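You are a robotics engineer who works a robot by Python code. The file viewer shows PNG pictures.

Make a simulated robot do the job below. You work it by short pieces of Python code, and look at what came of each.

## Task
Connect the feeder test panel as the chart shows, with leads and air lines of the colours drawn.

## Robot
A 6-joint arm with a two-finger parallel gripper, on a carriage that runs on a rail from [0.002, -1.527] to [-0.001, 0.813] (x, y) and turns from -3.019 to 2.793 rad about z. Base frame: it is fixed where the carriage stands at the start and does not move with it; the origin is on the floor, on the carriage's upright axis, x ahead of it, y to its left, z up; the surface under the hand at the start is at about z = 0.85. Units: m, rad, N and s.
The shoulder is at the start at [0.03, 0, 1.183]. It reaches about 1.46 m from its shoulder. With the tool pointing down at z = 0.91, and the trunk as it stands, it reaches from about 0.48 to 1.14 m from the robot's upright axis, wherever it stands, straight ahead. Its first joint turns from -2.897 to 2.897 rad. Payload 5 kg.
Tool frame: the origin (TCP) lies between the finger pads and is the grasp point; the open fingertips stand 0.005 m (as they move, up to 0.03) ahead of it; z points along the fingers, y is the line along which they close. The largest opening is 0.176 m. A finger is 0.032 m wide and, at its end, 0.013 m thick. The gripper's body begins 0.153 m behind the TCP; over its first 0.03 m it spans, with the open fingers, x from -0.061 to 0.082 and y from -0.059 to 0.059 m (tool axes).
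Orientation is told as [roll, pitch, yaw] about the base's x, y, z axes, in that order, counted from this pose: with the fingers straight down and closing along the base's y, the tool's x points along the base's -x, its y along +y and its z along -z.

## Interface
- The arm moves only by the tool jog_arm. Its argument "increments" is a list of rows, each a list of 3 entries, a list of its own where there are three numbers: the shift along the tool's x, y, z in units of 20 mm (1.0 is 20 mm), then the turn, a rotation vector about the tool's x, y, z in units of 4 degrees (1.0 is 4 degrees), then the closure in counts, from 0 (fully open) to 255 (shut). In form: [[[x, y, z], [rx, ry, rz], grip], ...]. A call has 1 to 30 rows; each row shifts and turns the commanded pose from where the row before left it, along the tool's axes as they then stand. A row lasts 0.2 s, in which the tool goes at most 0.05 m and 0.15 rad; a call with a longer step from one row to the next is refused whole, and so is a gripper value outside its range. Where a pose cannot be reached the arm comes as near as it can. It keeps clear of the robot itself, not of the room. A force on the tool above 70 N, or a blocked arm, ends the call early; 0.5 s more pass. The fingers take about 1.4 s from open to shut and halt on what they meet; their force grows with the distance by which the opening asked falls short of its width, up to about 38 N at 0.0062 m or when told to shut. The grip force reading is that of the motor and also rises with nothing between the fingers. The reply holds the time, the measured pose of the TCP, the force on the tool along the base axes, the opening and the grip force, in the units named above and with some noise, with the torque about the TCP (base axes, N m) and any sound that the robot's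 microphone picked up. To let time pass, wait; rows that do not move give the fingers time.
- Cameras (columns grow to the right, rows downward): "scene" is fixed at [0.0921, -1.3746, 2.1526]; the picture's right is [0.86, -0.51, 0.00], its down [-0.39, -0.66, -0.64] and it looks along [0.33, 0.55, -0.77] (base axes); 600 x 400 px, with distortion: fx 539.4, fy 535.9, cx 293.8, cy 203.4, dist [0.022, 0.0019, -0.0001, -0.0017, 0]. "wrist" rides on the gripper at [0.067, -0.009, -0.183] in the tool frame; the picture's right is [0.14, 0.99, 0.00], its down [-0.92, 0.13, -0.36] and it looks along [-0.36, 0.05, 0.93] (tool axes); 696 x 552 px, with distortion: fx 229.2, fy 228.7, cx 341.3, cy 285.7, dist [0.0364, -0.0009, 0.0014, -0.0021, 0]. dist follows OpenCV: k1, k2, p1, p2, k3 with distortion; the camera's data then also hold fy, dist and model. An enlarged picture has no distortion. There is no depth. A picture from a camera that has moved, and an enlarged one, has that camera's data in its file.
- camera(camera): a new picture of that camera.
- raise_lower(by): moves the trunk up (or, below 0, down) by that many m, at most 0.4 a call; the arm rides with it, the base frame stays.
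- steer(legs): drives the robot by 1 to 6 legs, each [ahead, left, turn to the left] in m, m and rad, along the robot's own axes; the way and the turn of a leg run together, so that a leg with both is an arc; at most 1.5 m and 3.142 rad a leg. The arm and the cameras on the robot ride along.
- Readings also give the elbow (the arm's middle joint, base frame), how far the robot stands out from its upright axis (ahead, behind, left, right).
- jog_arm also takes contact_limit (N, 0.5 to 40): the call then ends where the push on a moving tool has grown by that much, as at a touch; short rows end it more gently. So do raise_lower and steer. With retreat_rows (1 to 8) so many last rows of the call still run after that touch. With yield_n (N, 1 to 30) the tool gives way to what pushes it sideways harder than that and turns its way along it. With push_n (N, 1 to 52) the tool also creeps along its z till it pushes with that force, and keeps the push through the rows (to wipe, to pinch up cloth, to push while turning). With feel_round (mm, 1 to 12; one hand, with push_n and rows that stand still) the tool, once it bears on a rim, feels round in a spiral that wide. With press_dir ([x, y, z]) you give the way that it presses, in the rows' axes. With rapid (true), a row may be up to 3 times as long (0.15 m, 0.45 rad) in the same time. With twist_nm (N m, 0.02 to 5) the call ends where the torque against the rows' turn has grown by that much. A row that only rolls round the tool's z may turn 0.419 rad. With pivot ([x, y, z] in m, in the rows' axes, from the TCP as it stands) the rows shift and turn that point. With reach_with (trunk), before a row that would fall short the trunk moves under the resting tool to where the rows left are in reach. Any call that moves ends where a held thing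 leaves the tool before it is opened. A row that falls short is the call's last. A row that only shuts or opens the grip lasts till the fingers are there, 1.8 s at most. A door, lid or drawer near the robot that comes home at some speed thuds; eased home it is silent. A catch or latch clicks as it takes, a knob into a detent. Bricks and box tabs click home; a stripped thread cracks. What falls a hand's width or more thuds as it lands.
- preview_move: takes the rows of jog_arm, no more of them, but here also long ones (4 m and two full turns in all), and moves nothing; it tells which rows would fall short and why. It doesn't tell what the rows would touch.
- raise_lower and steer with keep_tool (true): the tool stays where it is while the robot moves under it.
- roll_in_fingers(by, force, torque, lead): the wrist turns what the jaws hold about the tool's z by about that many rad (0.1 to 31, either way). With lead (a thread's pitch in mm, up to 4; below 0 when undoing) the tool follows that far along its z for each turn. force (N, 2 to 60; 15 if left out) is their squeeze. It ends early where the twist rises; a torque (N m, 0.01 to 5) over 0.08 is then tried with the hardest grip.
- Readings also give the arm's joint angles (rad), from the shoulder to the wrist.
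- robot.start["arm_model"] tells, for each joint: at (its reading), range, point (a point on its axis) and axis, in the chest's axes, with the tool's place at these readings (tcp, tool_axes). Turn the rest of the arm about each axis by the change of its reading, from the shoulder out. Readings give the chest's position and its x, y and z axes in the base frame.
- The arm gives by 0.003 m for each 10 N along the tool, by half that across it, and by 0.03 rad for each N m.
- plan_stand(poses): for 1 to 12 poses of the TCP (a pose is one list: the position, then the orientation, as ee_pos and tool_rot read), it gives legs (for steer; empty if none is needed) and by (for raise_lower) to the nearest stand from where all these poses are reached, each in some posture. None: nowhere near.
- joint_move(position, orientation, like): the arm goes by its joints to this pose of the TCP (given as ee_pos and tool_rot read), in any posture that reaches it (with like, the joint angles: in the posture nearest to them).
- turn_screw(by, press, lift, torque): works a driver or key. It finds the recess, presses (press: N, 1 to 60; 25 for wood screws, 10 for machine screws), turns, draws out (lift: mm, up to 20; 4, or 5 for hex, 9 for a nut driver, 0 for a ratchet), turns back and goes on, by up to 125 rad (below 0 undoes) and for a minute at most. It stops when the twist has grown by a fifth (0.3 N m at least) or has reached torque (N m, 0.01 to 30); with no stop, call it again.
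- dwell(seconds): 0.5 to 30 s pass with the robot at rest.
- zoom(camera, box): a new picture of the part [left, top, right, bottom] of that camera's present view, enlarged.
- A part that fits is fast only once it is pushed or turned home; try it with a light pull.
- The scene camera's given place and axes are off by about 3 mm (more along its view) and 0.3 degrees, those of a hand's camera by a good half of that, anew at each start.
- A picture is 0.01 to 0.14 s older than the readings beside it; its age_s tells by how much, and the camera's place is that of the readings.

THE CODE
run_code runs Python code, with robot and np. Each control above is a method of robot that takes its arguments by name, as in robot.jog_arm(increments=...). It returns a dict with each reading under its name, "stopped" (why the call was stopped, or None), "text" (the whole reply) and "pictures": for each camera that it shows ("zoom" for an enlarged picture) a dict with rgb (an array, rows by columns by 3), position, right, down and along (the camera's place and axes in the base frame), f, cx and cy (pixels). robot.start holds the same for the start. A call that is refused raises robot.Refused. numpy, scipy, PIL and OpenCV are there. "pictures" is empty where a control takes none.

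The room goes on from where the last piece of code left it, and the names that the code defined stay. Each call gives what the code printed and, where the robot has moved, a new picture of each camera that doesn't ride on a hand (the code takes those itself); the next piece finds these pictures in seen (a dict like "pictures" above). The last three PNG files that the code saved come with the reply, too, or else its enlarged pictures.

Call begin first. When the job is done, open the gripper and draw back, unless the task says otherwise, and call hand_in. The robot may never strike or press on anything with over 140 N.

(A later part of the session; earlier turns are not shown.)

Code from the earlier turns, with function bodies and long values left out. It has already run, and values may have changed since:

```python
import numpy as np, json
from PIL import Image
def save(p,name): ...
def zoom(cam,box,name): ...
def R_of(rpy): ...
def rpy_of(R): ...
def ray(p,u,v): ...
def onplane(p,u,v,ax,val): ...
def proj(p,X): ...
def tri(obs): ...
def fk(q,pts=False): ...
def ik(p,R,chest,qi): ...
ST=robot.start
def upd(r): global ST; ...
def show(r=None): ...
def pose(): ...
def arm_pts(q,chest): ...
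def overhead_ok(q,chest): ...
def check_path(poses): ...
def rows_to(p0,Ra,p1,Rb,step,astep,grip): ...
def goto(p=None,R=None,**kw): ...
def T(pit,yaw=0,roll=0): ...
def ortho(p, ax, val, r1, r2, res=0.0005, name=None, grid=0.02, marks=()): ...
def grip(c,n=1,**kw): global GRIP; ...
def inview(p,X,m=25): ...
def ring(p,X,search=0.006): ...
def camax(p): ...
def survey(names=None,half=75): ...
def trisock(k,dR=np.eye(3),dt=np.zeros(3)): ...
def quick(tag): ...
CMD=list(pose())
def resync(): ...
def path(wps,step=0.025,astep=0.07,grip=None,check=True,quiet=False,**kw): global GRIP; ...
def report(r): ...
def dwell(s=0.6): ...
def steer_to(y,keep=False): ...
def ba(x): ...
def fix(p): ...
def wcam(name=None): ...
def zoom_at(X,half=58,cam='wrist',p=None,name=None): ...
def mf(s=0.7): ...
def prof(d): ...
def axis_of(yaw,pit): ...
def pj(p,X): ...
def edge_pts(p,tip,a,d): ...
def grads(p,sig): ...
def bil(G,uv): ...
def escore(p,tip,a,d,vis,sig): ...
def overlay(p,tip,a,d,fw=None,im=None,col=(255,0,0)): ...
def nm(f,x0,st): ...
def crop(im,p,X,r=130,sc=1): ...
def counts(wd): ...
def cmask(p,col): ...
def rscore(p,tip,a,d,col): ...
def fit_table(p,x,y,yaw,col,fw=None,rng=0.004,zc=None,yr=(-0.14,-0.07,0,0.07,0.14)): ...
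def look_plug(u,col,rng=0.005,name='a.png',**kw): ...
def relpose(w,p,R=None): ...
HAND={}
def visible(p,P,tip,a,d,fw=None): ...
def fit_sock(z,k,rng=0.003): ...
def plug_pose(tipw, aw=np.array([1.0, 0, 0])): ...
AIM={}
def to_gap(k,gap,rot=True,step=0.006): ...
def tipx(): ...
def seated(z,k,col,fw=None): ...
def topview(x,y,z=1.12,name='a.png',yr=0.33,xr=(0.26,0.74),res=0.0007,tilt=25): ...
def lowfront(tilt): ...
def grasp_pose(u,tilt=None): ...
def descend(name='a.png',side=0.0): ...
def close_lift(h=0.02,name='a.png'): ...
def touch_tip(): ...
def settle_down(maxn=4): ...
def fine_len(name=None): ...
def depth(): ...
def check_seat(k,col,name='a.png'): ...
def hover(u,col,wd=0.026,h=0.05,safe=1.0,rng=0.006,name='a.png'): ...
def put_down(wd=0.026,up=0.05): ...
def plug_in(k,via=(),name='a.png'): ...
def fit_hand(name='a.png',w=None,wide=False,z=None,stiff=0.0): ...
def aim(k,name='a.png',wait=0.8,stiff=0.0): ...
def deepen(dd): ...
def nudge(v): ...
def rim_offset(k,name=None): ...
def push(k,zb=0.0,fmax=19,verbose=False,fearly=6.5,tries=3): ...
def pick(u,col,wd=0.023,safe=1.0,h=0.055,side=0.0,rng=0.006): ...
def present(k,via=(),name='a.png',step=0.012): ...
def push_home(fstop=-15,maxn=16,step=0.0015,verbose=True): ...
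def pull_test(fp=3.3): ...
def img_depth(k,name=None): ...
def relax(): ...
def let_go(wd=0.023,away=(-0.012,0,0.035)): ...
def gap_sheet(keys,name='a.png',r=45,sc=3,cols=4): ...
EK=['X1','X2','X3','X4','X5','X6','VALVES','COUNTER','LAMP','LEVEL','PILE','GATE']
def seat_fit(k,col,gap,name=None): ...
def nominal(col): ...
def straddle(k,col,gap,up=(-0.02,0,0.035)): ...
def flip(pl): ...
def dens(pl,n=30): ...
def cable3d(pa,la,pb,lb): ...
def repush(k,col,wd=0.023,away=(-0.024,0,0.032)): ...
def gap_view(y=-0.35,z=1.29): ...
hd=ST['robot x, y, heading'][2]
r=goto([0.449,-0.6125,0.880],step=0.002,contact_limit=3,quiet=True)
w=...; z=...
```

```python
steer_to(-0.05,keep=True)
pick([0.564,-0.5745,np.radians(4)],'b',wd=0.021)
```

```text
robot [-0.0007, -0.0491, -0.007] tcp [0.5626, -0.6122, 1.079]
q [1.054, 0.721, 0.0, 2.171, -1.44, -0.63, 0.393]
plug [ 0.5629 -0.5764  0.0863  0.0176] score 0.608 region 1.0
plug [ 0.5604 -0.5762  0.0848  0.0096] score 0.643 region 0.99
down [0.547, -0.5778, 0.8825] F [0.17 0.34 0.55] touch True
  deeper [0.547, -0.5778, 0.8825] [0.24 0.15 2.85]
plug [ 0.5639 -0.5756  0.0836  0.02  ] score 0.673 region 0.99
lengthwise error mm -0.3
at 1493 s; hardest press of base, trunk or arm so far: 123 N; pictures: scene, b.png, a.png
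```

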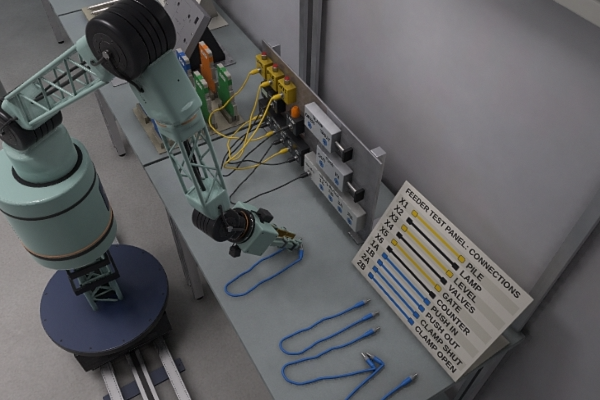

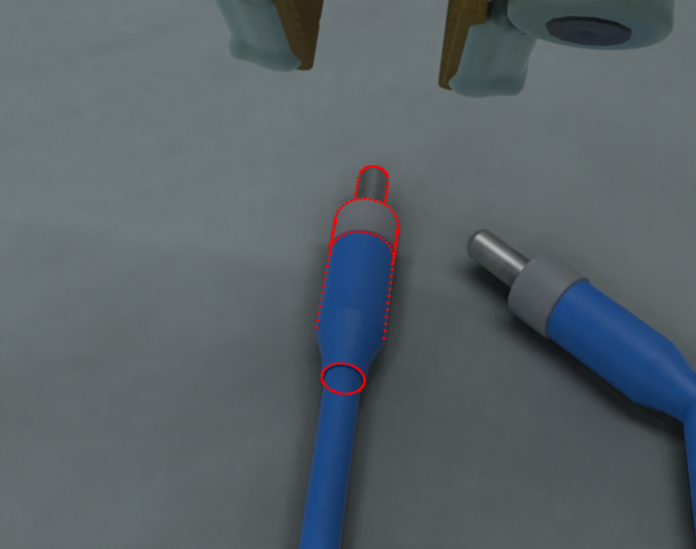

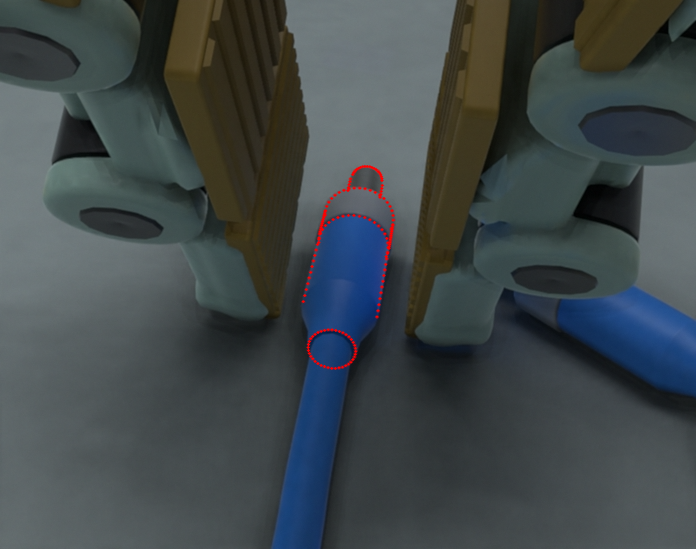

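```python
close_lift(name=None)
path([([0.54,-0.60,1.0],T(42)),([0.54,-0.61,1.2],T(45)),([0.58,-0.62,1.39],T(45)),([0.46,-0.73,1.39],T(45))],step=0.011);dwell(1.5)
zoom('scene',[170,100,470,380],'b.png')
goto([0.46,-0.735,1.32],step=0.006);dwell(0.6)
path([([0.45,-0.64,1.275],T(45)),([0.46,-0.56,1.19],T(45)),([0.51,-0.53,1.10],T(43)),([0.59,-0.54,1.02],T(41))],step=0.009);dwell(1.0)
zoom('scene',[170,150,410,340],'a.png');
```

```text
table by touch 1.4
closed w 0.0119 gf 35.8 F [ 0.15 -0.45  3.14]
lifted w 0.0119 F [-0.09 -0.09  0.1 ]
hand: dpitch -0.3 tip [-0.0194 -0.0004  0.0485] yaw,pitch [4.  0.9] score 0.67
at 1527 s; hardest press of base, trunk or arm so far: 123 N; pictures: scene, b.png, a.png
```

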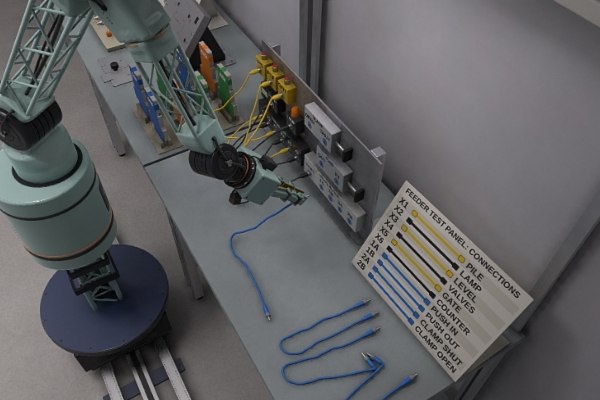

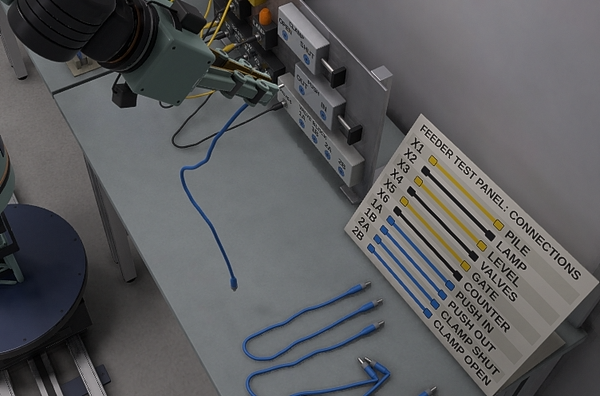

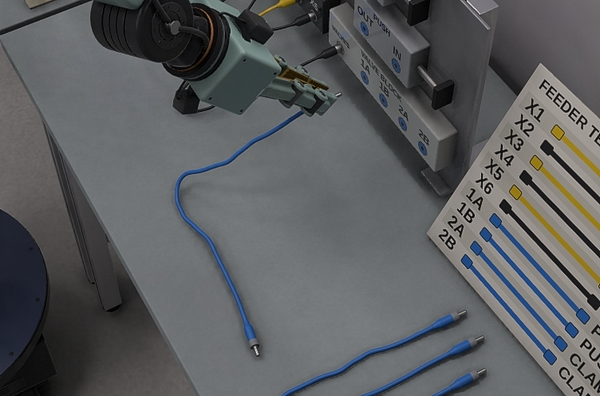

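```python
deepen(0.0003)
e=present('B1',name='a.png')
assert AIM['sc']>0.3 and np.linalg.norm(e[1:])<0.0012
push('B1',verbose=True)
```

```text
hand: dpitch -0.1 tip [-0.0196  0.0002  0.0487] yaw,pitch [ 0.6 -0.2] score 0.61
aim B1: seen-known [ 0.  -0.1  1. ] score 0.54 socket-tip mm [20.9  0.5  2.4]
hand: dpitch -0.2 tip [-0.0197  0.      0.0485] yaw,pitch [-0.1  0.3] score 0.73
aim B1: seen-known [ 0.  -0.2 -0.6] score 0.57 socket-tip mm [ 7.6  0.1 -2.5]
hand: dpitch 0.0 tip [-0.0196  0.      0.0483] yaw,pitch [-0.2  0.3] score 0.71
aim B1: seen-known [0.  0.4 0.9] score 0.58 socket-tip mm [ 7.2  0.  -0.6]
final offset [ 6.9  0.  -0.4]
[-1.4 -1.1 -0.5] F[-0.5  0.  -0.3] 
[-0.4  0.2 -1.9] F[ 0.  -0.2 -0.3] 
[-0.5 -0.8 -0.7] F[-0.8  1.   0.3] 
[ 3.3 -1.2  0. ] F[-1.1  1.6 -0.9] 
[ 3.5  0.2 -0.9] F[-2.3  3.   0.2] 
[ 4.2 -1.1 -1. ] F[-2.9  3.  -0. ] 
[ 6.4  0.7 -0.5] F[-3.1  1.  -0.4] 
[ 8.1  0.4 -0.5] F[-3.8  1.3  0.2] 
[ 8.   0.4 -0.5] F[-5.   0.2  0.3] 
[ 8.1  0.4 -0.9] F[-7.4  1.2  0.6] 
[8.9 0.5 0.2] F[-9.3  2.2  0.6] 
[11.1 -1.  -1.1] F[-11.    1.3   0.7] 
[11.8 -0.  -0.5] F[-8.8  1.   1.8] ['heard: snap']
[14.4 -0.9 -0.5] F[-8.   1.9 -0.4] 
[14.  -0.1 -0.4] F[-13.4   2.1  -0.2] 
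[13.1 -0.9 -1.8] F[-18.4   2.4  -2.8]
at 1549 s; hardest press of base, trunk or arm so far: 123 N; pictures: scene, a.png
```

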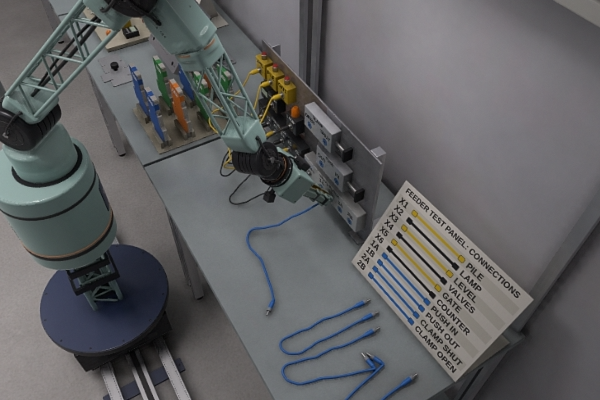

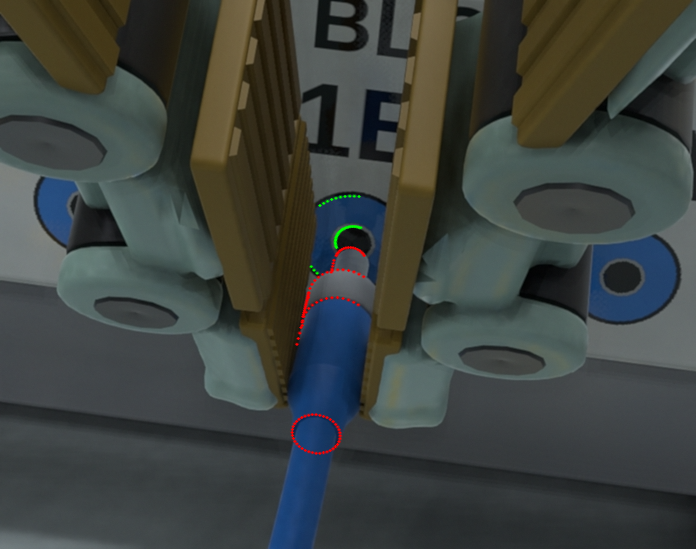

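```python
def finish(k,name='a.png',away=(-0.012,0,0.035)):
    ok=pull_test(1.5);push_home(-14,maxn=10);let_go(0.022,away);check_seat(k,HAND['col'],name);return ok
def plug_in(k,via=(),name='a.png'):
    e=present(k,via,name='b.png')
    assert AIM['sc']>0.3 and HAND['sc']>0.45 and np.linalg.norm(e[1:])<0.0012,'poor aim'
    if push(k): return finish(k,name)
    print('NOT IN');return False
finish('B1')
goto([0.60,-0.56,1.08],T(45));steer_to(-0.30)
pick([0.614,-0.845,0.0],'b',wd=0.022)
```

```text
pull depth/F: 12.9/-12.9 13.6/-6.8 13.6/-6.5 13.6/-0.7 14.0/0.4 14.0/0.7 13.7/2.5 HOLDS
push depth/F: 13.3/1.2 14.1/-2.8 14.5/-6.6 14.4/-9.7 14.1/-13.4 14.6/-20.9
released [-0.99  1.7  -3.43] [-1.94 -0.75 -0.19] [-0.13 -0.33  0.21]
seat B1 [0.0154 0.0004 0.0147 0.0444] 0.67
robot [-0.0028, -0.2987, -0.006] tcp [0.5989, -0.8093, 1.0819]
q [0.991, 0.74, 0.0, 2.105, -1.381, -0.588, 0.469]
plug [ 0.6171 -0.8439 -0.0571  0.0131] score 0.563 region 1.0
plug [ 0.6175 -0.844  -0.0579  0.0177] score 0.547 region 1.0
down [0.6041, -0.8436, 0.8818] F [-0.46  0.36  0.71] touch True
  deeper [0.6043, -0.8432, 0.8817] [-0.09 -1.25  2.69]
plug [ 0.6164 -0.8433 -0.0564  0.0084] score 0.597 region 1.0
lengthwise error mm -2.1
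plug [ 0.6176 -0.8446 -0.0585  0.0133] score 0.606 region 1.0
now -0.3 [0.21 0.39 2.78]
at 1587 s; hardest press of base, trunk or arm so far: 123 N; pictures: scene, b.png, a.png
```

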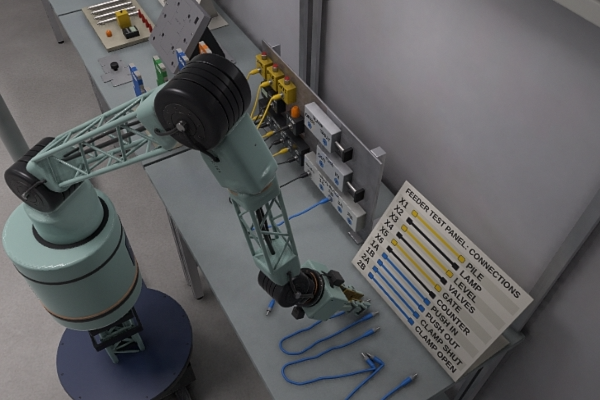

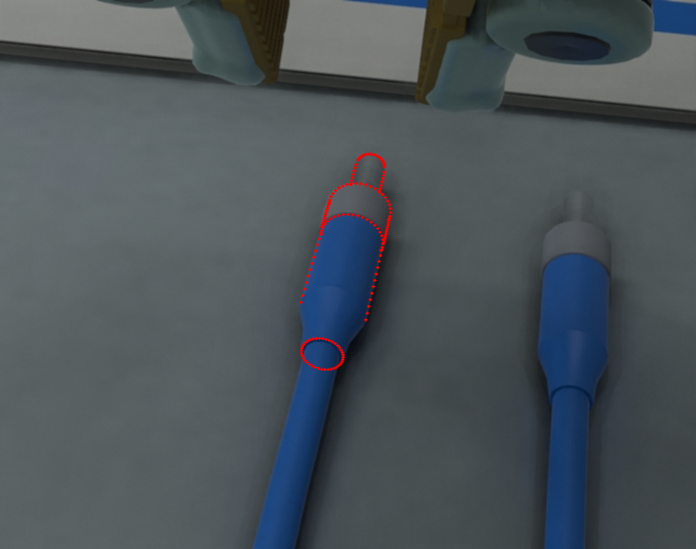

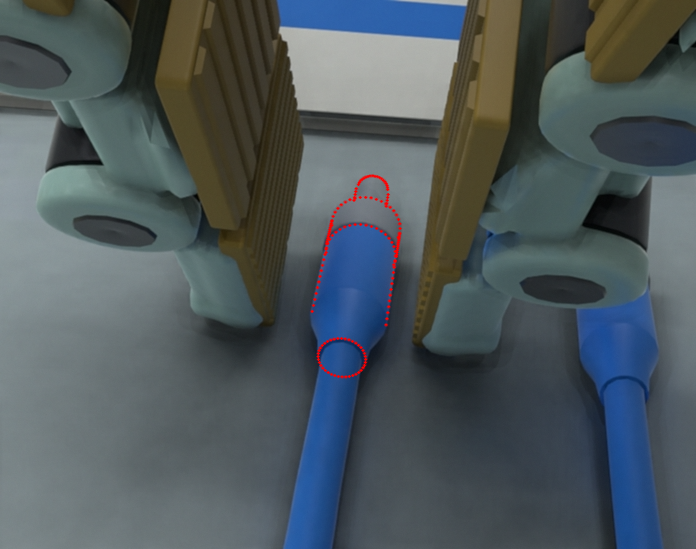

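```python
close_lift(name=None);deepen(0.0003)
goto([0.58,-0.84,1.0],T(42),step=0.012);steer_to(-0.17,keep=True)
path([([0.58,-0.84,1.2],T(45)),([0.63,-0.83,1.38],T(45))],step=0.011);dwell(1.5)
goto([0.62,-0.825,1.32],step=0.006);dwell(0.6)
path([([0.57,-0.76,1.27],T(45)),([0.52,-0.69,1.19],T(45)),([0.54,-0.65,1.10],T(43)),([0.595,-0.64,1.02],T(41))],step=0.009);dwell(1.0)
zoom('scene',[190,180,460,390],'a.png');
```

```text
table by touch 1.4
closed w 0.0118 gf 35.5 F [ 0.08 -0.14 -0.36]
lifted w 0.0118 F [ 0.19 -0.13 -0.11]
hand: dpitch 0.3 tip [-0.0193  0.0006  0.0488] yaw,pitch [-2.6  0.5] score 0.69
robot [0.0012, -0.1715, -0.008] tcp [0.5791, -0.841, 1.0016]
at 1622 s; hardest press of base, trunk or arm so far: 123 N; pictures: scene, a.png
```

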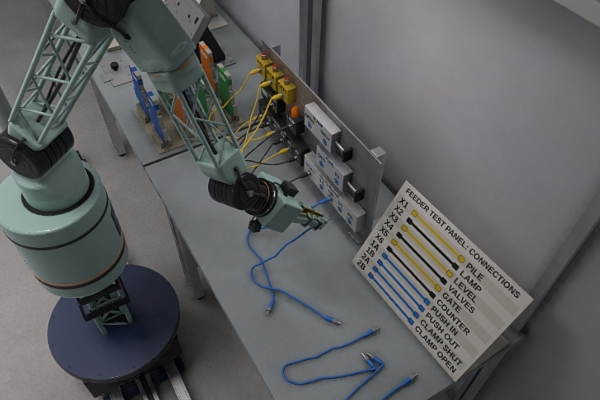

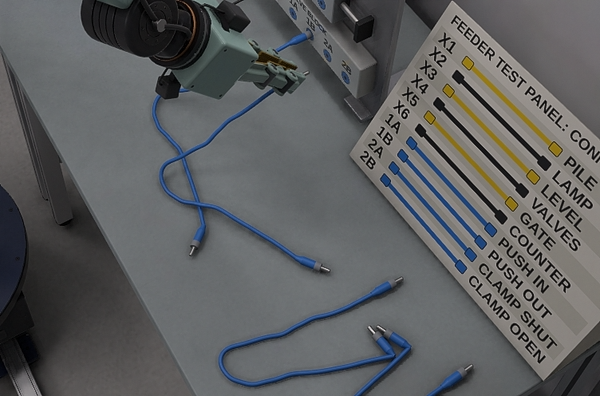

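```python
if plug_in('B2'):
    goto([0.60,-0.66,1.08],T(42));w=topview(0.52,-0.72,1.16,'c.png',tilt=16,yr=0.40,xr=(0.28,0.74),res=0.0008)
```

```text
hand: dpitch -1.1 tip [-0.0201  0.0005  0.0486] yaw,pitch [-0.   1.2] score 0.61
aim B2: seen-known [0.  0.2 0.3] score 0.55 socket-tip mm [23.2  1.2  0.4]
hand: dpitch 0.8 tip [-0.0197  0.0004  0.0489] yaw,pitch [-0.2 -1.1] score 0.72
aim B2: seen-known [ 0.  -0.4 -0.9] score 0.57 socket-tip mm [ 6.9 -0.1  0.2]
final offset [ 6.4 -0.1  0.4]
[11.2  2.3  1. ] F[-12.2  -0.9   0. ] 
[12.6  0.9  1.3] F[-9.6  0.3  0.2] ['heard: snap']
[14.2  1.5  1.6] F[-11.7  -0.7  -0.4] 
[13.9  1.  -0.1] F[-15.2   0.8  -0.4] 
pull depth/F: 13.6/-9.8 14.7/-2.6 14.8/-3.3 13.9/3.0 HOLDS
push depth/F: 13.9/-3.2 14.2/-8.1 14.9/-11.2 14.4/-14.1
released [-2.36  2.32 -2.89] [-2.55 -1.16  0.22] [0.17 0.04 0.54]
seat B2 [0.013  0.0015 0.0244 0.0086] 0.69
at 1662 s; hardest press of base, trunk or arm so far: 123 N; pictures: scene, b.png, a.png, c.png
```

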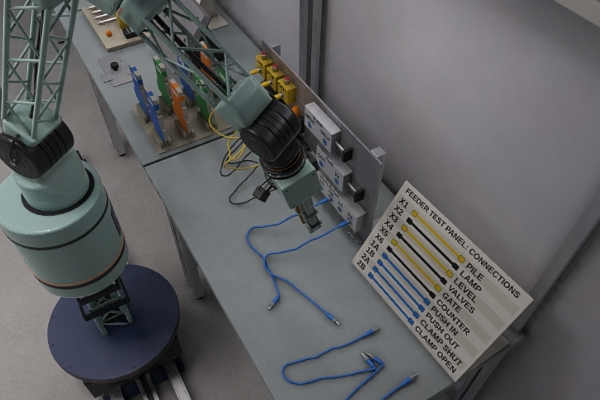

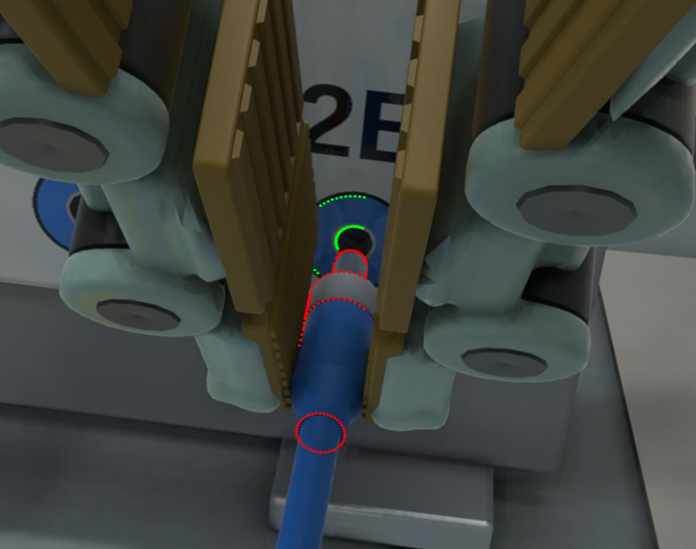

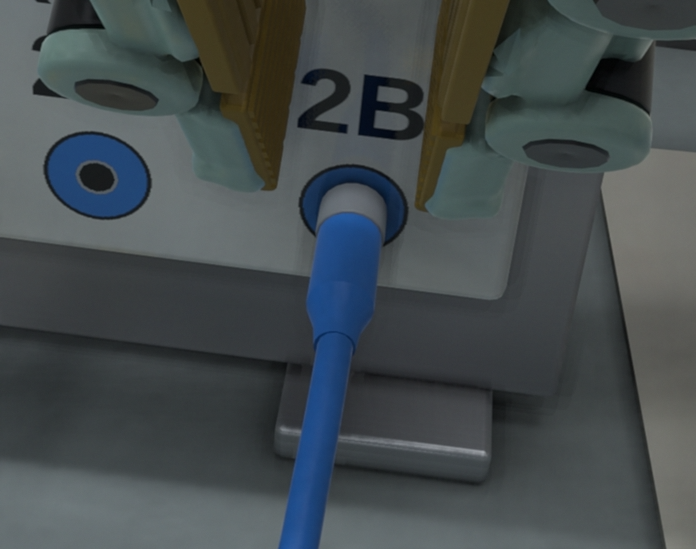

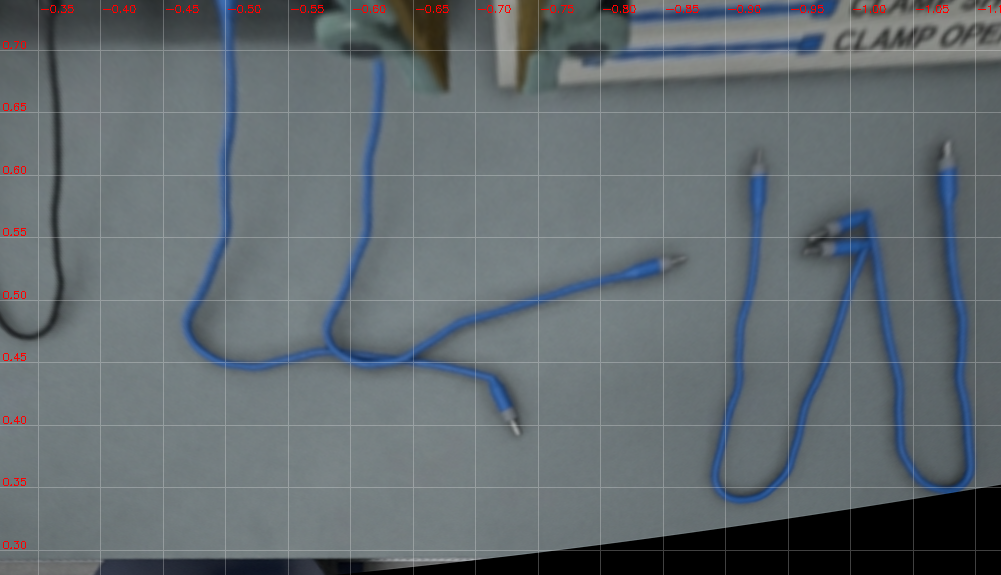

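```python
goto([0.55,-0.76,1.12],T(44));steer_to(-0.36)
pick([0.589,-0.926,0.0],'b',wd=0.022)
```

```text
robot [0.0017, -0.3574, -0.011] tcp [0.5517, -0.9456, 1.1199]
q [1.049, 0.744, 0.0, 2.089, -1.445, -0.606, 0.489]
plug [ 0.59   -0.9253 -0.0262  0.0145] score 0.596 region 1.0
plug [ 0.5909 -0.9256 -0.0309  0.0146] score 0.579 region 1.0
down [0.5767, -0.924, 0.8818] F [ 0.01 -0.14  0.01] touch True
  deeper [0.5766, -0.924, 0.8817] [0.25 0.74 2.87]
plug [ 0.5896 -0.925  -0.0269  0.0108] score 0.614 region 1.0
lengthwise error mm -2.0
plug [ 0.5891 -0.9261 -0.0282  0.0094] score 0.614 region 1.0
now 0.1 [0.03 0.12 2.67]
at 1679 s; hardest press of base, trunk or arm so far: 123 N; pictures: scene, b.png, a.png
```

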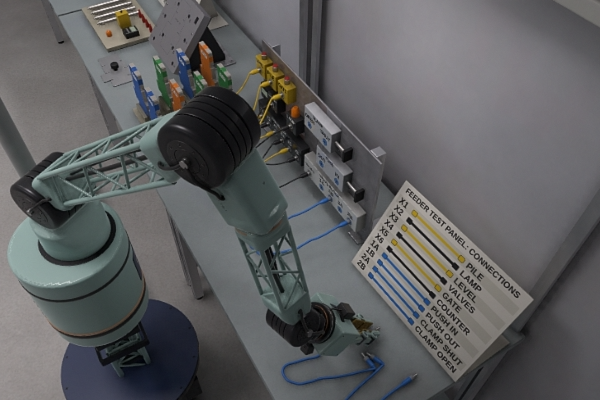

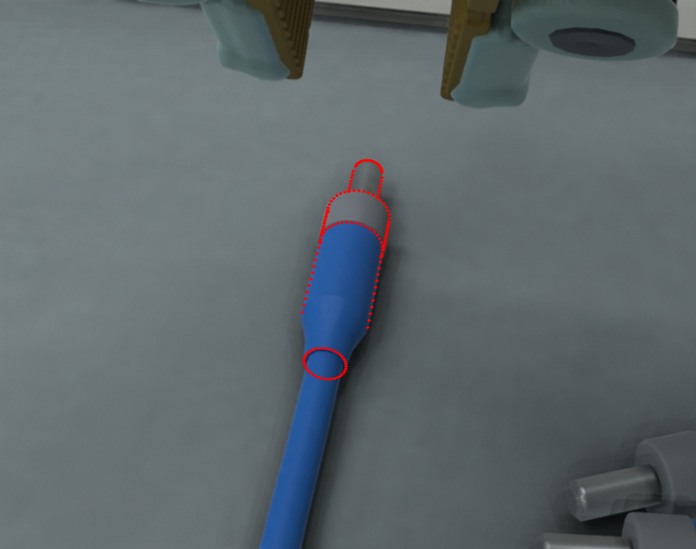

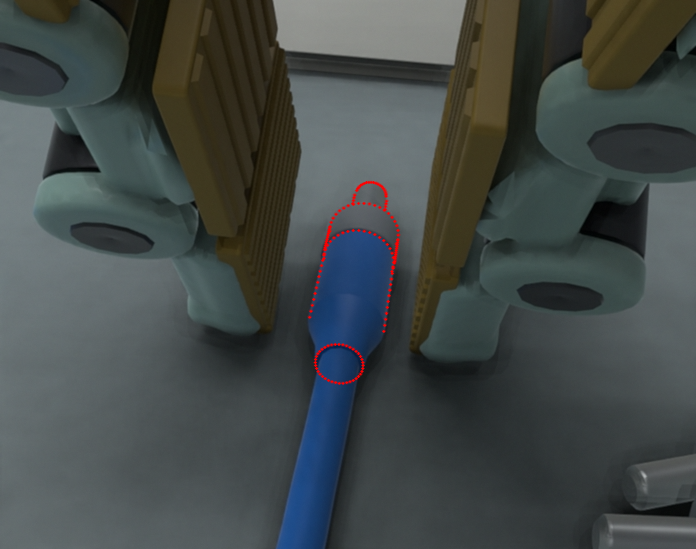

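```python
close_lift(name=None);deepen(0.0003)
path([([0.55,-0.93,1.0],T(42)),([0.55,-0.94,1.2],T(45)),([0.60,-0.96,1.40],T(45))],step=0.011);dwell(1.0)
steer_to(-0.14);dwell(1.5)
goto([0.675,-0.765,1.385],step=0.006);dwell(1);goto([0.675,-0.765,1.32],step=0.006);dwell(0.6)
path([([0.62,-0.70,1.27],T(45)),([0.56,-0.63,1.19],T(45)),([0.56,-0.595,1.10],T(43)),([0.60,-0.59,1.02],T(41))],step=0.009);dwell(1.0)
zoom('scene',[190,180,460,390],'a.png');
```

```text
table by touch 0.6
closed w 0.0121 gf 37.3 F [-0.08  0.22  0.01]
lifted w 0.0121 F [-0.33 -0.54 -0.18]
hand: dpitch 0.2 tip [-0.0193  0.0005  0.0492] yaw,pitch [-0.9  0.5] score 0.64
robot [-0.0002, -0.135, -0.003] tcp [0.5988, -0.7384, 1.4008]
at 1716 s; hardest press of base, trunk or arm so far: 123 N; pictures: scene, a.png
```

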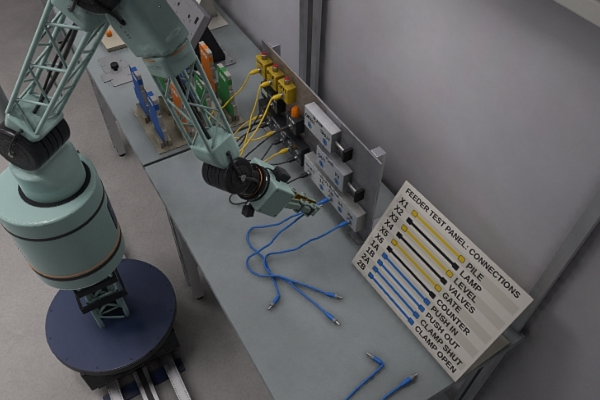

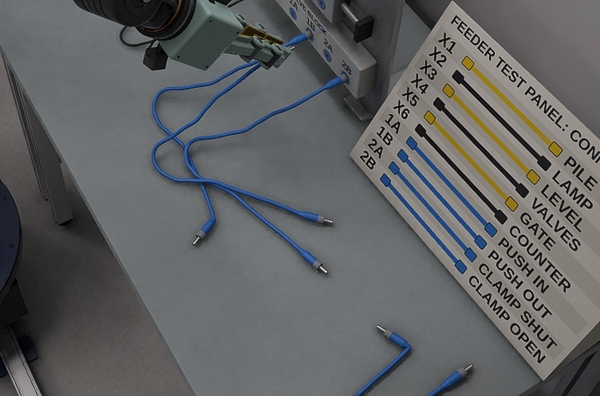

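```python
if plug_in('A2',via=[[0.615,-0.59,0.995]],name='c.png'):
    goto([0.59,-0.61,1.10],T(44));steer_to(-0.52)
    pick([0.594,-1.078,0.0],'b',wd=0.023)
```

```text
hand: dpitch -0.4 tip [-0.0197  0.0004  0.0491] yaw,pitch [-0.3  0.6] score 0.66
aim A2: seen-known [ 0.  -0.3 -1.1] score 0.55 socket-tip mm [20.   1.   0.5]
hand: dpitch -0.0 tip [-0.0197  0.0004  0.049 ] yaw,pitch [0.2 0. ] score 0.75
aim A2: seen-known [0.  0.7 0.4] score 0.58 socket-tip mm [ 7.6 -0.6 -0.2]
hand: dpitch -0.0 tip [-0.0197  0.0004  0.0489] yaw,pitch [ 0.2 -0. ] score 0.74
aim A2: seen-known [ 0.   0.2 -0.9] score 0.57 socket-tip mm [ 7.9  0.1 -0.8]
final offset [ 7.2  0.  -0.4]
[13.6  0.5  1.4] F[-7.9  1.6 -0.2] ['heard: snap']
[15.2 -0.5  0.5] F[-10.5   2.1  -2.8] 
[14.  -0.1  0.7] F[-14.4   2.2  -0.9] 
[15.3  0.1 -0.3] F[-16.6   0.6  -2.8] 
pull depth/F: 14.5/-9.8 14.4/-7.7 15.8/-3.8 13.8/-0.2 14.6/2.5 HOLDS
push depth/F: 15.3/-1.6 15.1/-5.2 13.9/-8.9 14.6/-13.4 15.2/-15.3
released [-0.19  2.91 -3.74] [-1.72 -1.17  0.08] [-0.06 -0.11  0.12]
seat A2 [ 0.0122 -0.0004  0.0148  0.0065] 0.7
robot [0.0011, -0.519, -0.002] tcp [0.5928, -0.9911, 1.0992]
q [1.033, 0.742, 0.0, 2.094, -1.428, -0.593, 0.482]
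plug [ 0.5955 -1.0776  0.0561  0.0502] score 0.572 region 1.0
plug [ 0.5961 -1.0754  0.0527  0.0455] score 0.584 region 1.0
down [0.5809, -1.0768, 0.8826] F [ 0.   -0.12  0.31] touch True
  deeper [0.5808, -1.0768, 0.8825] [0.33 0.21 2.71]
plug [ 0.5951 -1.0765  0.0531  0.0436] score 0.62 region 1.0
lengthwise error mm -2.6
plug [ 0.5952 -1.0765  0.0555  0.0454] score 0.622 region 1.0
now 0.3 [-1.31  1.06  3.38]
at 1776 s; hardest press of base, trunk or arm so far: 123 N; pictures: scene, c.png, b.png, a.png
```

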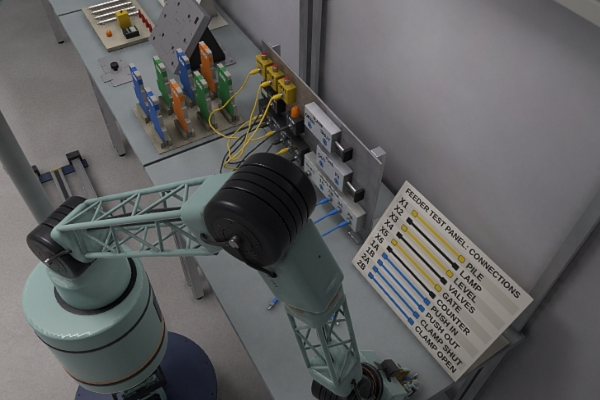

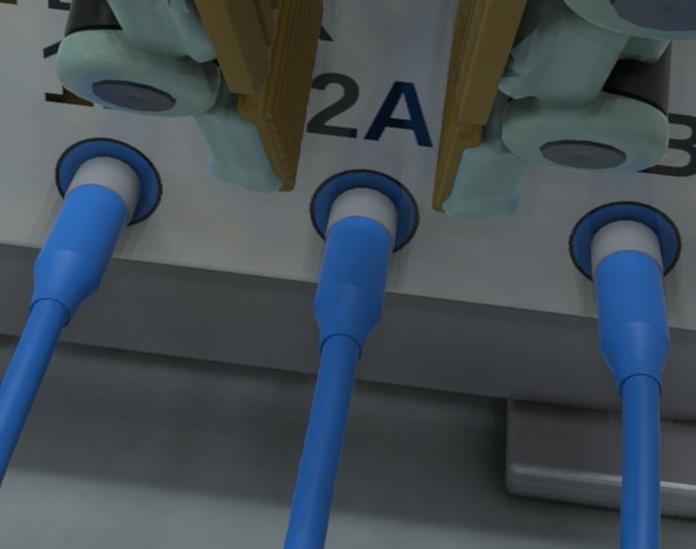

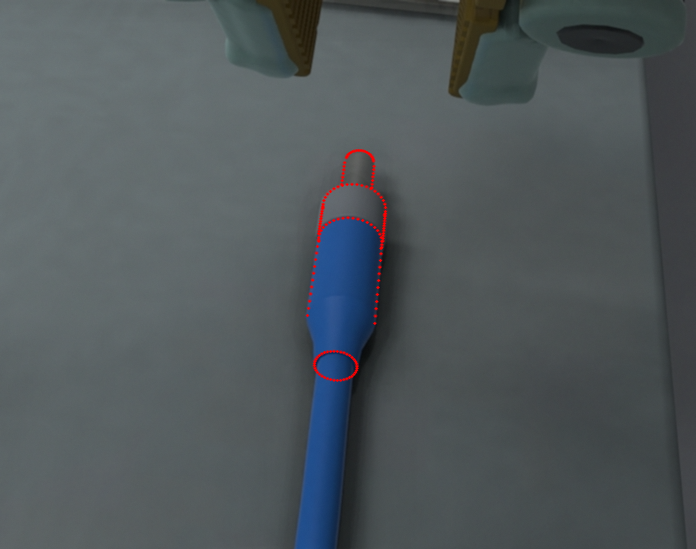

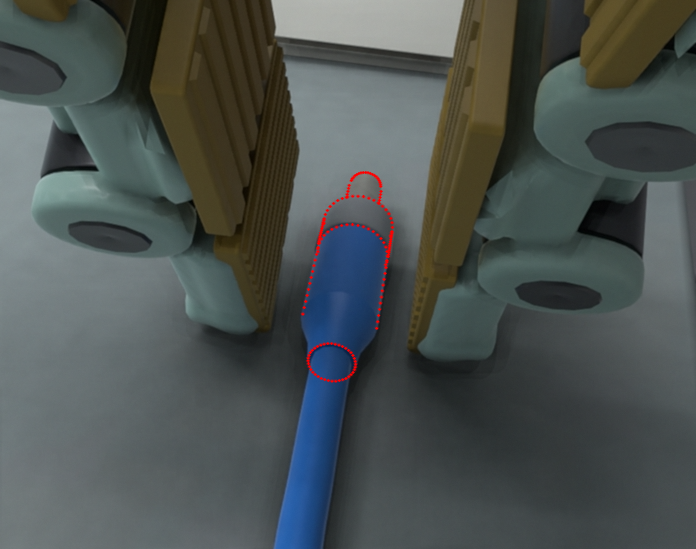

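```python
close_lift(name=None);deepen(0.0003)
path([([0.55,-1.06,1.0],T(42)),([0.55,-1.03,1.2],T(45)),([0.60,-1.02,1.42],T(45)),([0.48,-1.02,1.43],T(45))],step=0.010);dwell(1.0)
steer_to(-0.20);dwell(1.0);steer_to(0.06);dwell(2)
goto([0.475,-0.385,1.39],step=0.006);dwell(1);zoom('scene',[150,60,390,310],'b.png');goto([0.475,-0.385,1.32],step=0.006);dwell(0.6)
path([([0.49,-0.47,1.275],T(45)),([0.54,-0.54,1.19],T(45)),([0.59,-0.53,1.10],T(43)),([0.62,-0.49,1.02],T(41))],step=0.009);dwell(1.0)
zoom('scene',[170,150,410,340],'a.png');
```

```text
table by touch 1.0
closed w 0.0121 gf 37.8 F [0.09 0.49 1.2 ]
lifted w 0.0121 F [ 0.05 -0.03 -0.45]
hand: dpitch 1.3 tip [-0.0202  0.0004  0.0486] yaw,pitch [3.7 1.4] score 0.63
robot [0.0012, -0.1943, -0.002] tcp [0.4761, -0.7028, 1.4292]
robot [-0.0005, 0.0546, 0.005] tcp [0.4779, -0.4468, 1.429]
at 1825 s; hardest press of base, trunk or arm so far: 123 N; pictures: scene, b.png, a.png
```

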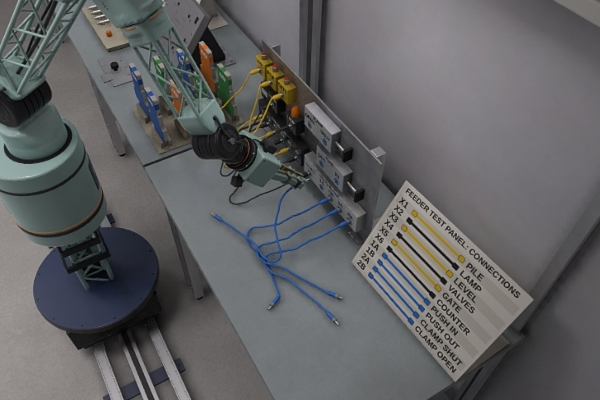

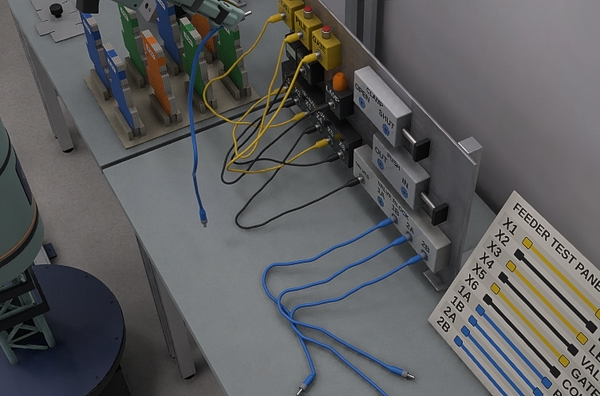

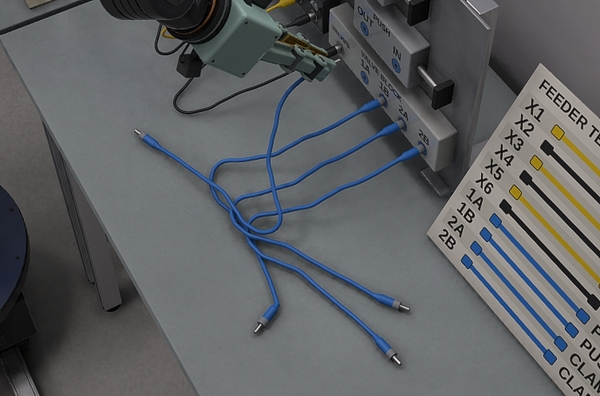

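```python
if plug_in('A1',name='b.png'):
    goto([0.60,-0.52,1.10],T(42));steer_to(-0.05,keep=True);w=topview(0.52,-0.60,1.17,'a.png',tilt=16,yr=0.33,xr=(0.28,0.74),res=0.0007)
```

```text
hand: dpitch -0.6 tip [-0.0206  0.0003  0.0485] yaw,pitch [-0.2  0.5] score 0.66
aim A1: seen-known [ 0.  -0.9  0. ] score 0.57 socket-tip mm [22.7 -1.3 -1.8]
hand: dpitch -0.1 tip [-0.0206  0.0003  0.0484] yaw,pitch [-0.2  0.1] score 0.73
aim A1: seen-known [ 0.   1.1 -0.2] score 0.62 socket-tip mm [5.6 0.6 0.7]
hand: dpitch 0.0 tip [-0.0206  0.0003  0.0483] yaw,pitch [-0.3  0.1] score 0.74
aim A1: seen-known [ 0.   1.2 -0.2] score 0.63 socket-tip mm [5.6 0.7 0.6]
hand: dpitch 0.0 tip [-0.0206  0.0003  0.0482] yaw,pitch [-0.1  0.1] score 0.73
aim A1: seen-known [0.  0.7 0.4] score 0.61 socket-tip mm [ 6.  -0.1 -0.8]
hand: dpitch 0.0 tip [-0.0206  0.0003  0.0481] yaw,pitch [-0.2  0.1] score 0.74
aim A1: seen-known [0.  1.  0.6] score 0.6 socket-tip mm [ 5.2 -0.1  0.7]
final offset [ 5.7 -0.1  0.4]
[13.1 -1.9 -1.1] F[-7.9  1.5 -0.7] 
[13.8 -1.3 -0.3] F[-7.9  0.9  0. ] ['heard: snap']
[14.1 -0.9 -0.5] F[-11.2   2.4  -0.6] 
[14.1 -1.2 -0.4] F[-15.1   1.9  -1.2] 
pull depth/F: 14.4/-9.0 13.9/-6.5 14.1/-3.6 15.1/-0.9 14.7/2.7 HOLDS
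push depth/F: 14.9/-2.1 14.1/-6.5 14.6/-6.0 14.7/-12.2 16.3/-16.1
released [-1.3   0.15 -3.45] [-2.42 -1.43  0.24] [ 0.18 -0.02  0.12]
seat A1 [0.0124 0.0003 0.0159 0.0126] 0.7
robot [-0.0003, -0.0456, 0.004] tcp [0.6, -0.5185, 1.1002]
at 1873 s; hardest press of base, trunk or arm so far: 123 N; pictures: scene, b.png, a.png
```

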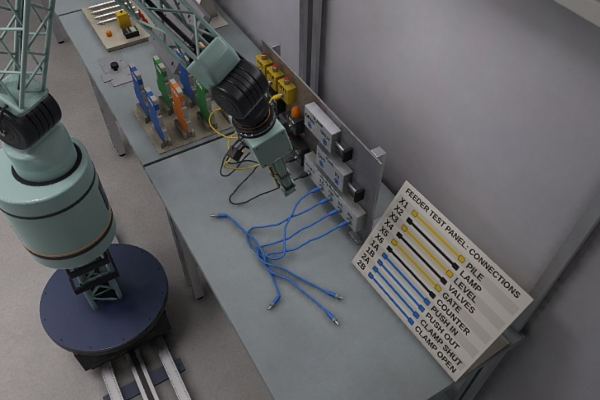

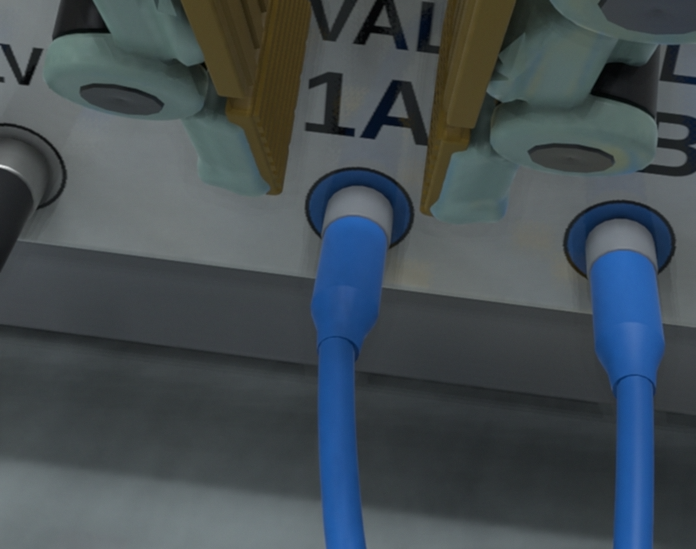

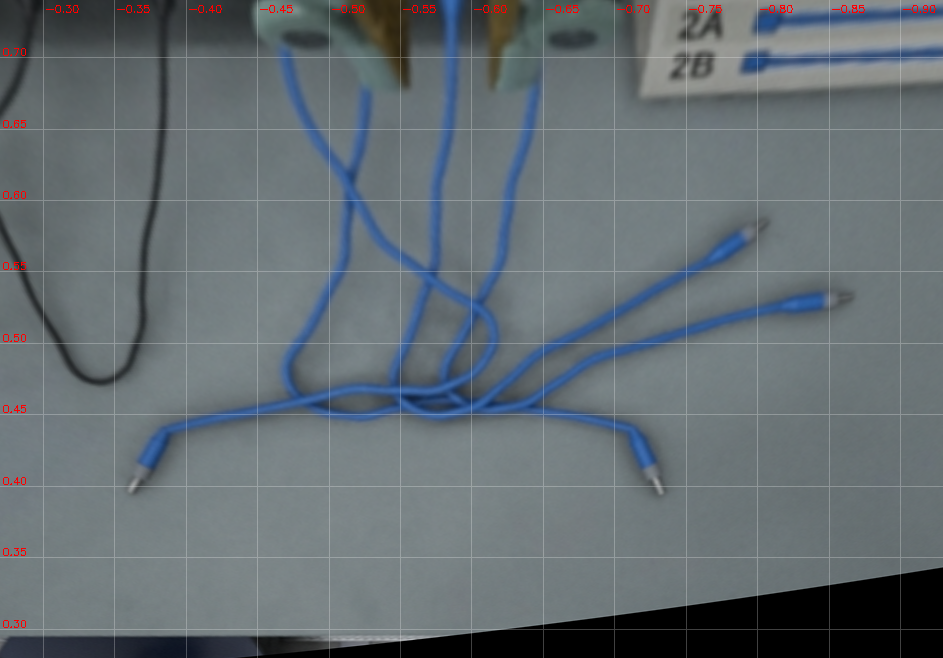

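```python
def swivel(J,th0,th1,gy0,gy1):
    sg=np.sign(th0-th1)  # finger sits on this side
    def wp(th,gy,clear,z):
        t=np.radians(th);c=np.array(J)+0.033*np.array([np.cos(t),np.sin(t)])+sg*(0.0195+clear)*np.array([-np.sin(t),np.cos(t)])
        c=c-0.0059*axis_of(np.radians(gy),0)[:2];return (np.r_[c,z],T(40,gy))
    p,R=wp(th0,gy0,0.007,0.94);path([(np.r_[p[:2],1.05],T(45,gy0)),(p,R)],grip=counts(0.001));dwell(0.5)
    goto(np.r_[p[:2],0.895],step=0.008);goto(np.r_[p[:2],0.880],step=0.002,contact_limit=3,quiet=True);print('down',ST['ee_pos'],mf(0.5))
    assert ST['ee_pos'][2]<0.885
    z=CMD[0][2]+0.0015
    path([wp(th0,gy0,0.007,z)]+[wp(th0+(th1-th0)*s,gy0+(gy1-gy0)*s,0,z) for s in np.linspace(0,1,7)],step=0.0025,astep=0.04);dwell(1)
    path([wp(th1,gy1,0.006,z),wp(th1,gy1,0.006,0.96)],step=0.006);dwell(1)
goto([0.55,-0.50,1.12],T(45));steer_to(0.22,keep=True);goto([0.46,-0.42,1.08],T(46,-10))
swivel((0.440,-0.386),149,92,-31,-75)
w=wcam();z=zoom_at([0.435,-0.365,0.857],half=80,p=w);ortho(z,2,0.856,(-0.44,-0.30),(0.37,0.50),0.0003,'a.png',0.02);
```

```text
robot [-0.0025, 0.2174, 0.003] tcp [0.5509, -0.497, 1.1206]
down [0.3917, -0.3892, 0.8802] [-0.28 -0.13  0.39]
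at 1903 s; hardest press of base, trunk or arm so far: 123 N; pictures: scene, a.png
```

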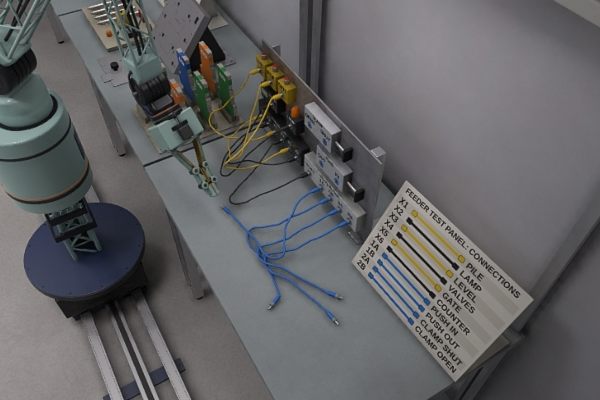

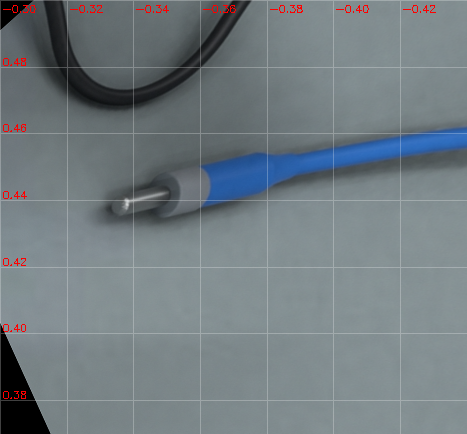

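```python
path([([0.44,-0.40,1.10],T(46,-50)),([0.57,-0.58,1.14],T(46,0))]);steer_to(-0.14,keep=True)
Wc=np.array([0.35,-0.59]);wps=[]
for yw in (20,40,60,80,101): wps.append((np.r_[Wc+0.225*axis_of(np.radians(yw),0)[:2]+np.array([0.135,-0.01])*yw/101,1.14-0.08*max(0,yw-60)/41],T(44,yw)))
path(wps);show()
pick([0.446,-0.368,np.radians(103)],'b',wd=0.021,safe=1.0)
```

```text
robot [0.003, -0.1358, 0.003] tcp [0.5726, -0.5794, 1.1413]
t 1921.5 p [0.4402, -0.3796, 1.0604] rot [-0.007, -0.771, 1.763] F [-1.2, 0.2, -1.0] w 0.0002 gf 29.1 q [0.808, 0.583, 0.0, 2.075, -2.717, -1.197, 0.272] stop None
q [0.778, 0.738, 0.0, 2.107, -2.697, -0.963, 0.188]
plug [ 0.4436 -0.3623  1.7864  0.0011] score 0.597 region 1.0
plug [ 0.4425 -0.3608  1.7971  0.0082] score 0.621 region 1.0
down [0.4456, -0.3743, 0.882] F [0.16 0.02 0.13] touch True
  deeper [0.4456, -0.3743, 0.882] [0.03 0.24 0.12]
  deeper [0.4456, -0.3743, 0.8819] [0.01 0.5  3.05]
  eased [0.31 0.1  3.47] [0.4456, -0.3743, 0.8819]
plug [ 0.4432 -0.3612  1.7987  0.0101] score 0.632 region 1.0
lengthwise error mm -1.6
plug [ 0.4438 -0.363   1.7976  0.0038] score 0.632 region 1.0
now -0.2 [-0.08  0.75  1.71]
at 1935 s; hardest press of base, trunk or arm so far: 123 N; pictures: scene, b.png, a.png
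```

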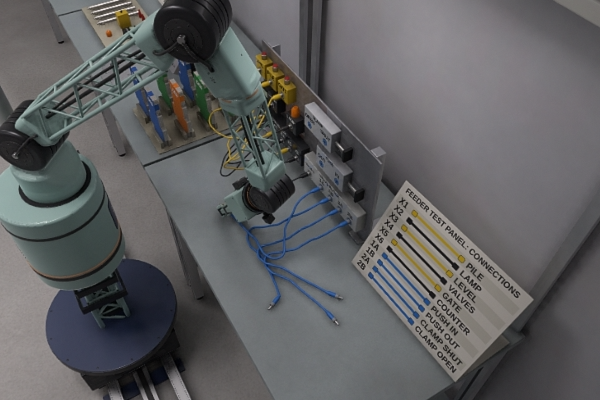

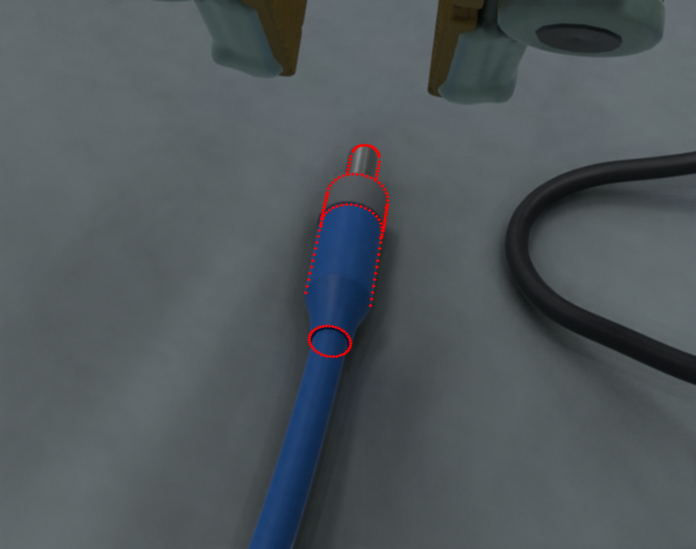

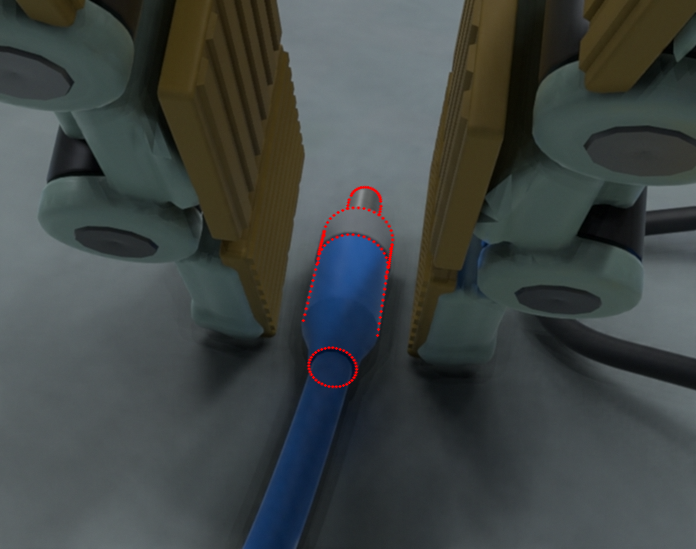

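```python
close_lift(name=None);deepen(0.0003)
path([([0.45,-0.39,0.96],T(42,95)),([0.50,-0.45,1.05],T(44,60)),([0.56,-0.54,1.10],T(44,20)),([0.59,-0.562,1.08],T(42,0))],step=0.009,astep=0.05);f=mf(0.6);print(f)
steer_to(-0.08,keep=True)
zoom('scene',[190,130,430,340],'c.png')
if np.linalg.norm(f)<1.5: plug_in('IN')
```

```text
table by touch 0.7
closed w 0.0121 gf 37.5 F [ 0.13  0.15 -0.14]
lifted w 0.0121 F [ 0.34 -0.12  0.08]
hand: dpitch -0.4 tip [-0.0188  0.0004  0.0491] yaw,pitch [103.5   0.7] score 0.68
[-0.13 -0.06 -0.53]
robot [0.0029, -0.0791, -0.003] tcp [0.591, -0.5644, 1.0783]
hand: dpitch -0.1 tip [-0.019   0.0005  0.0492] yaw,pitch [0.2 0. ] score 0.68
aim IN: seen-known [ 0.   0.4 -0.7] score 0.58 socket-tip mm [20.  -0.2 -1.2]
hand: dpitch 0.0 tip [-0.019   0.0005  0.0491] yaw,pitch [0.1 0. ] score 0.76
aim IN: seen-known [ 0.  -1.3  0.9] score 0.6 socket-tip mm [ 6.4  0.7 -1.2]
hand: dpitch 0.0 tip [-0.0189  0.0005  0.0491] yaw,pitch [ 0.1 -0.1] score 0.75
aim IN: seen-known [ 0.  -0.9 -0.4] score 0.59 socket-tip mm [ 7.4 -0.6 -0.5]
hand: dpitch 0.0 tip [-0.0189  0.0005  0.049 ] yaw,pitch [ 0.1 -0.1] score 0.75
aim IN: seen-known [ 0.  -0.8 -0.4] score 0.58 socket-tip mm [ 7.5 -0.6 -0.6]
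hand: dpitch 0.0 tip [-0.0189  0.0005  0.0489] yaw,pitch [ 0.2 -0. ] score 0.75
aim IN: seen-known [0.  1.6 0.5] score 0.58 socket-tip mm [5.4 0.7 1.4]
hand: dpitch -0.0 tip [-0.0189  0.0005  0.0489] yaw,pitch [ 0.1 -0.1] score 0.75
aim IN: seen-known [ 0.  -0.2  0.5] score 0.57 socket-tip mm [ 8.3  0.3 -0.7]
final offset [6.7 0.3 0.2]
[12.2  1.1 -1.1] F[-7.8  2.7  0.8] 
[14.3  1.1 -1.9] F[-7.6  2.9  0.3] ['heard: snap']
[14.6  0.9 -1.9] F[-11.9   3.3   0.3] 
[13.9  0.5 -0.3] F[-15.3   2.5  -0.1] 
pull depth/F: 14.8/-9.9 14.0/-3.6 13.6/0.5 13.5/0.6 14.1/3.2 HOLDS
push depth/F: 14.1/0.7 14.0/-4.8 14.3/-8.4 14.5/-13.1 15.4/-18.9
released [-0.96  0.87 -3.25] [-2.68 -1.82 -0.33] [0.11 0.07 0.08]
seat IN [ 0.0158 -0.      0.0158  0.0312] 0.69
at 1992 s; hardest press of base, trunk or arm so far: 123 N; pictures: scene, c.png, b.png, a.png
```

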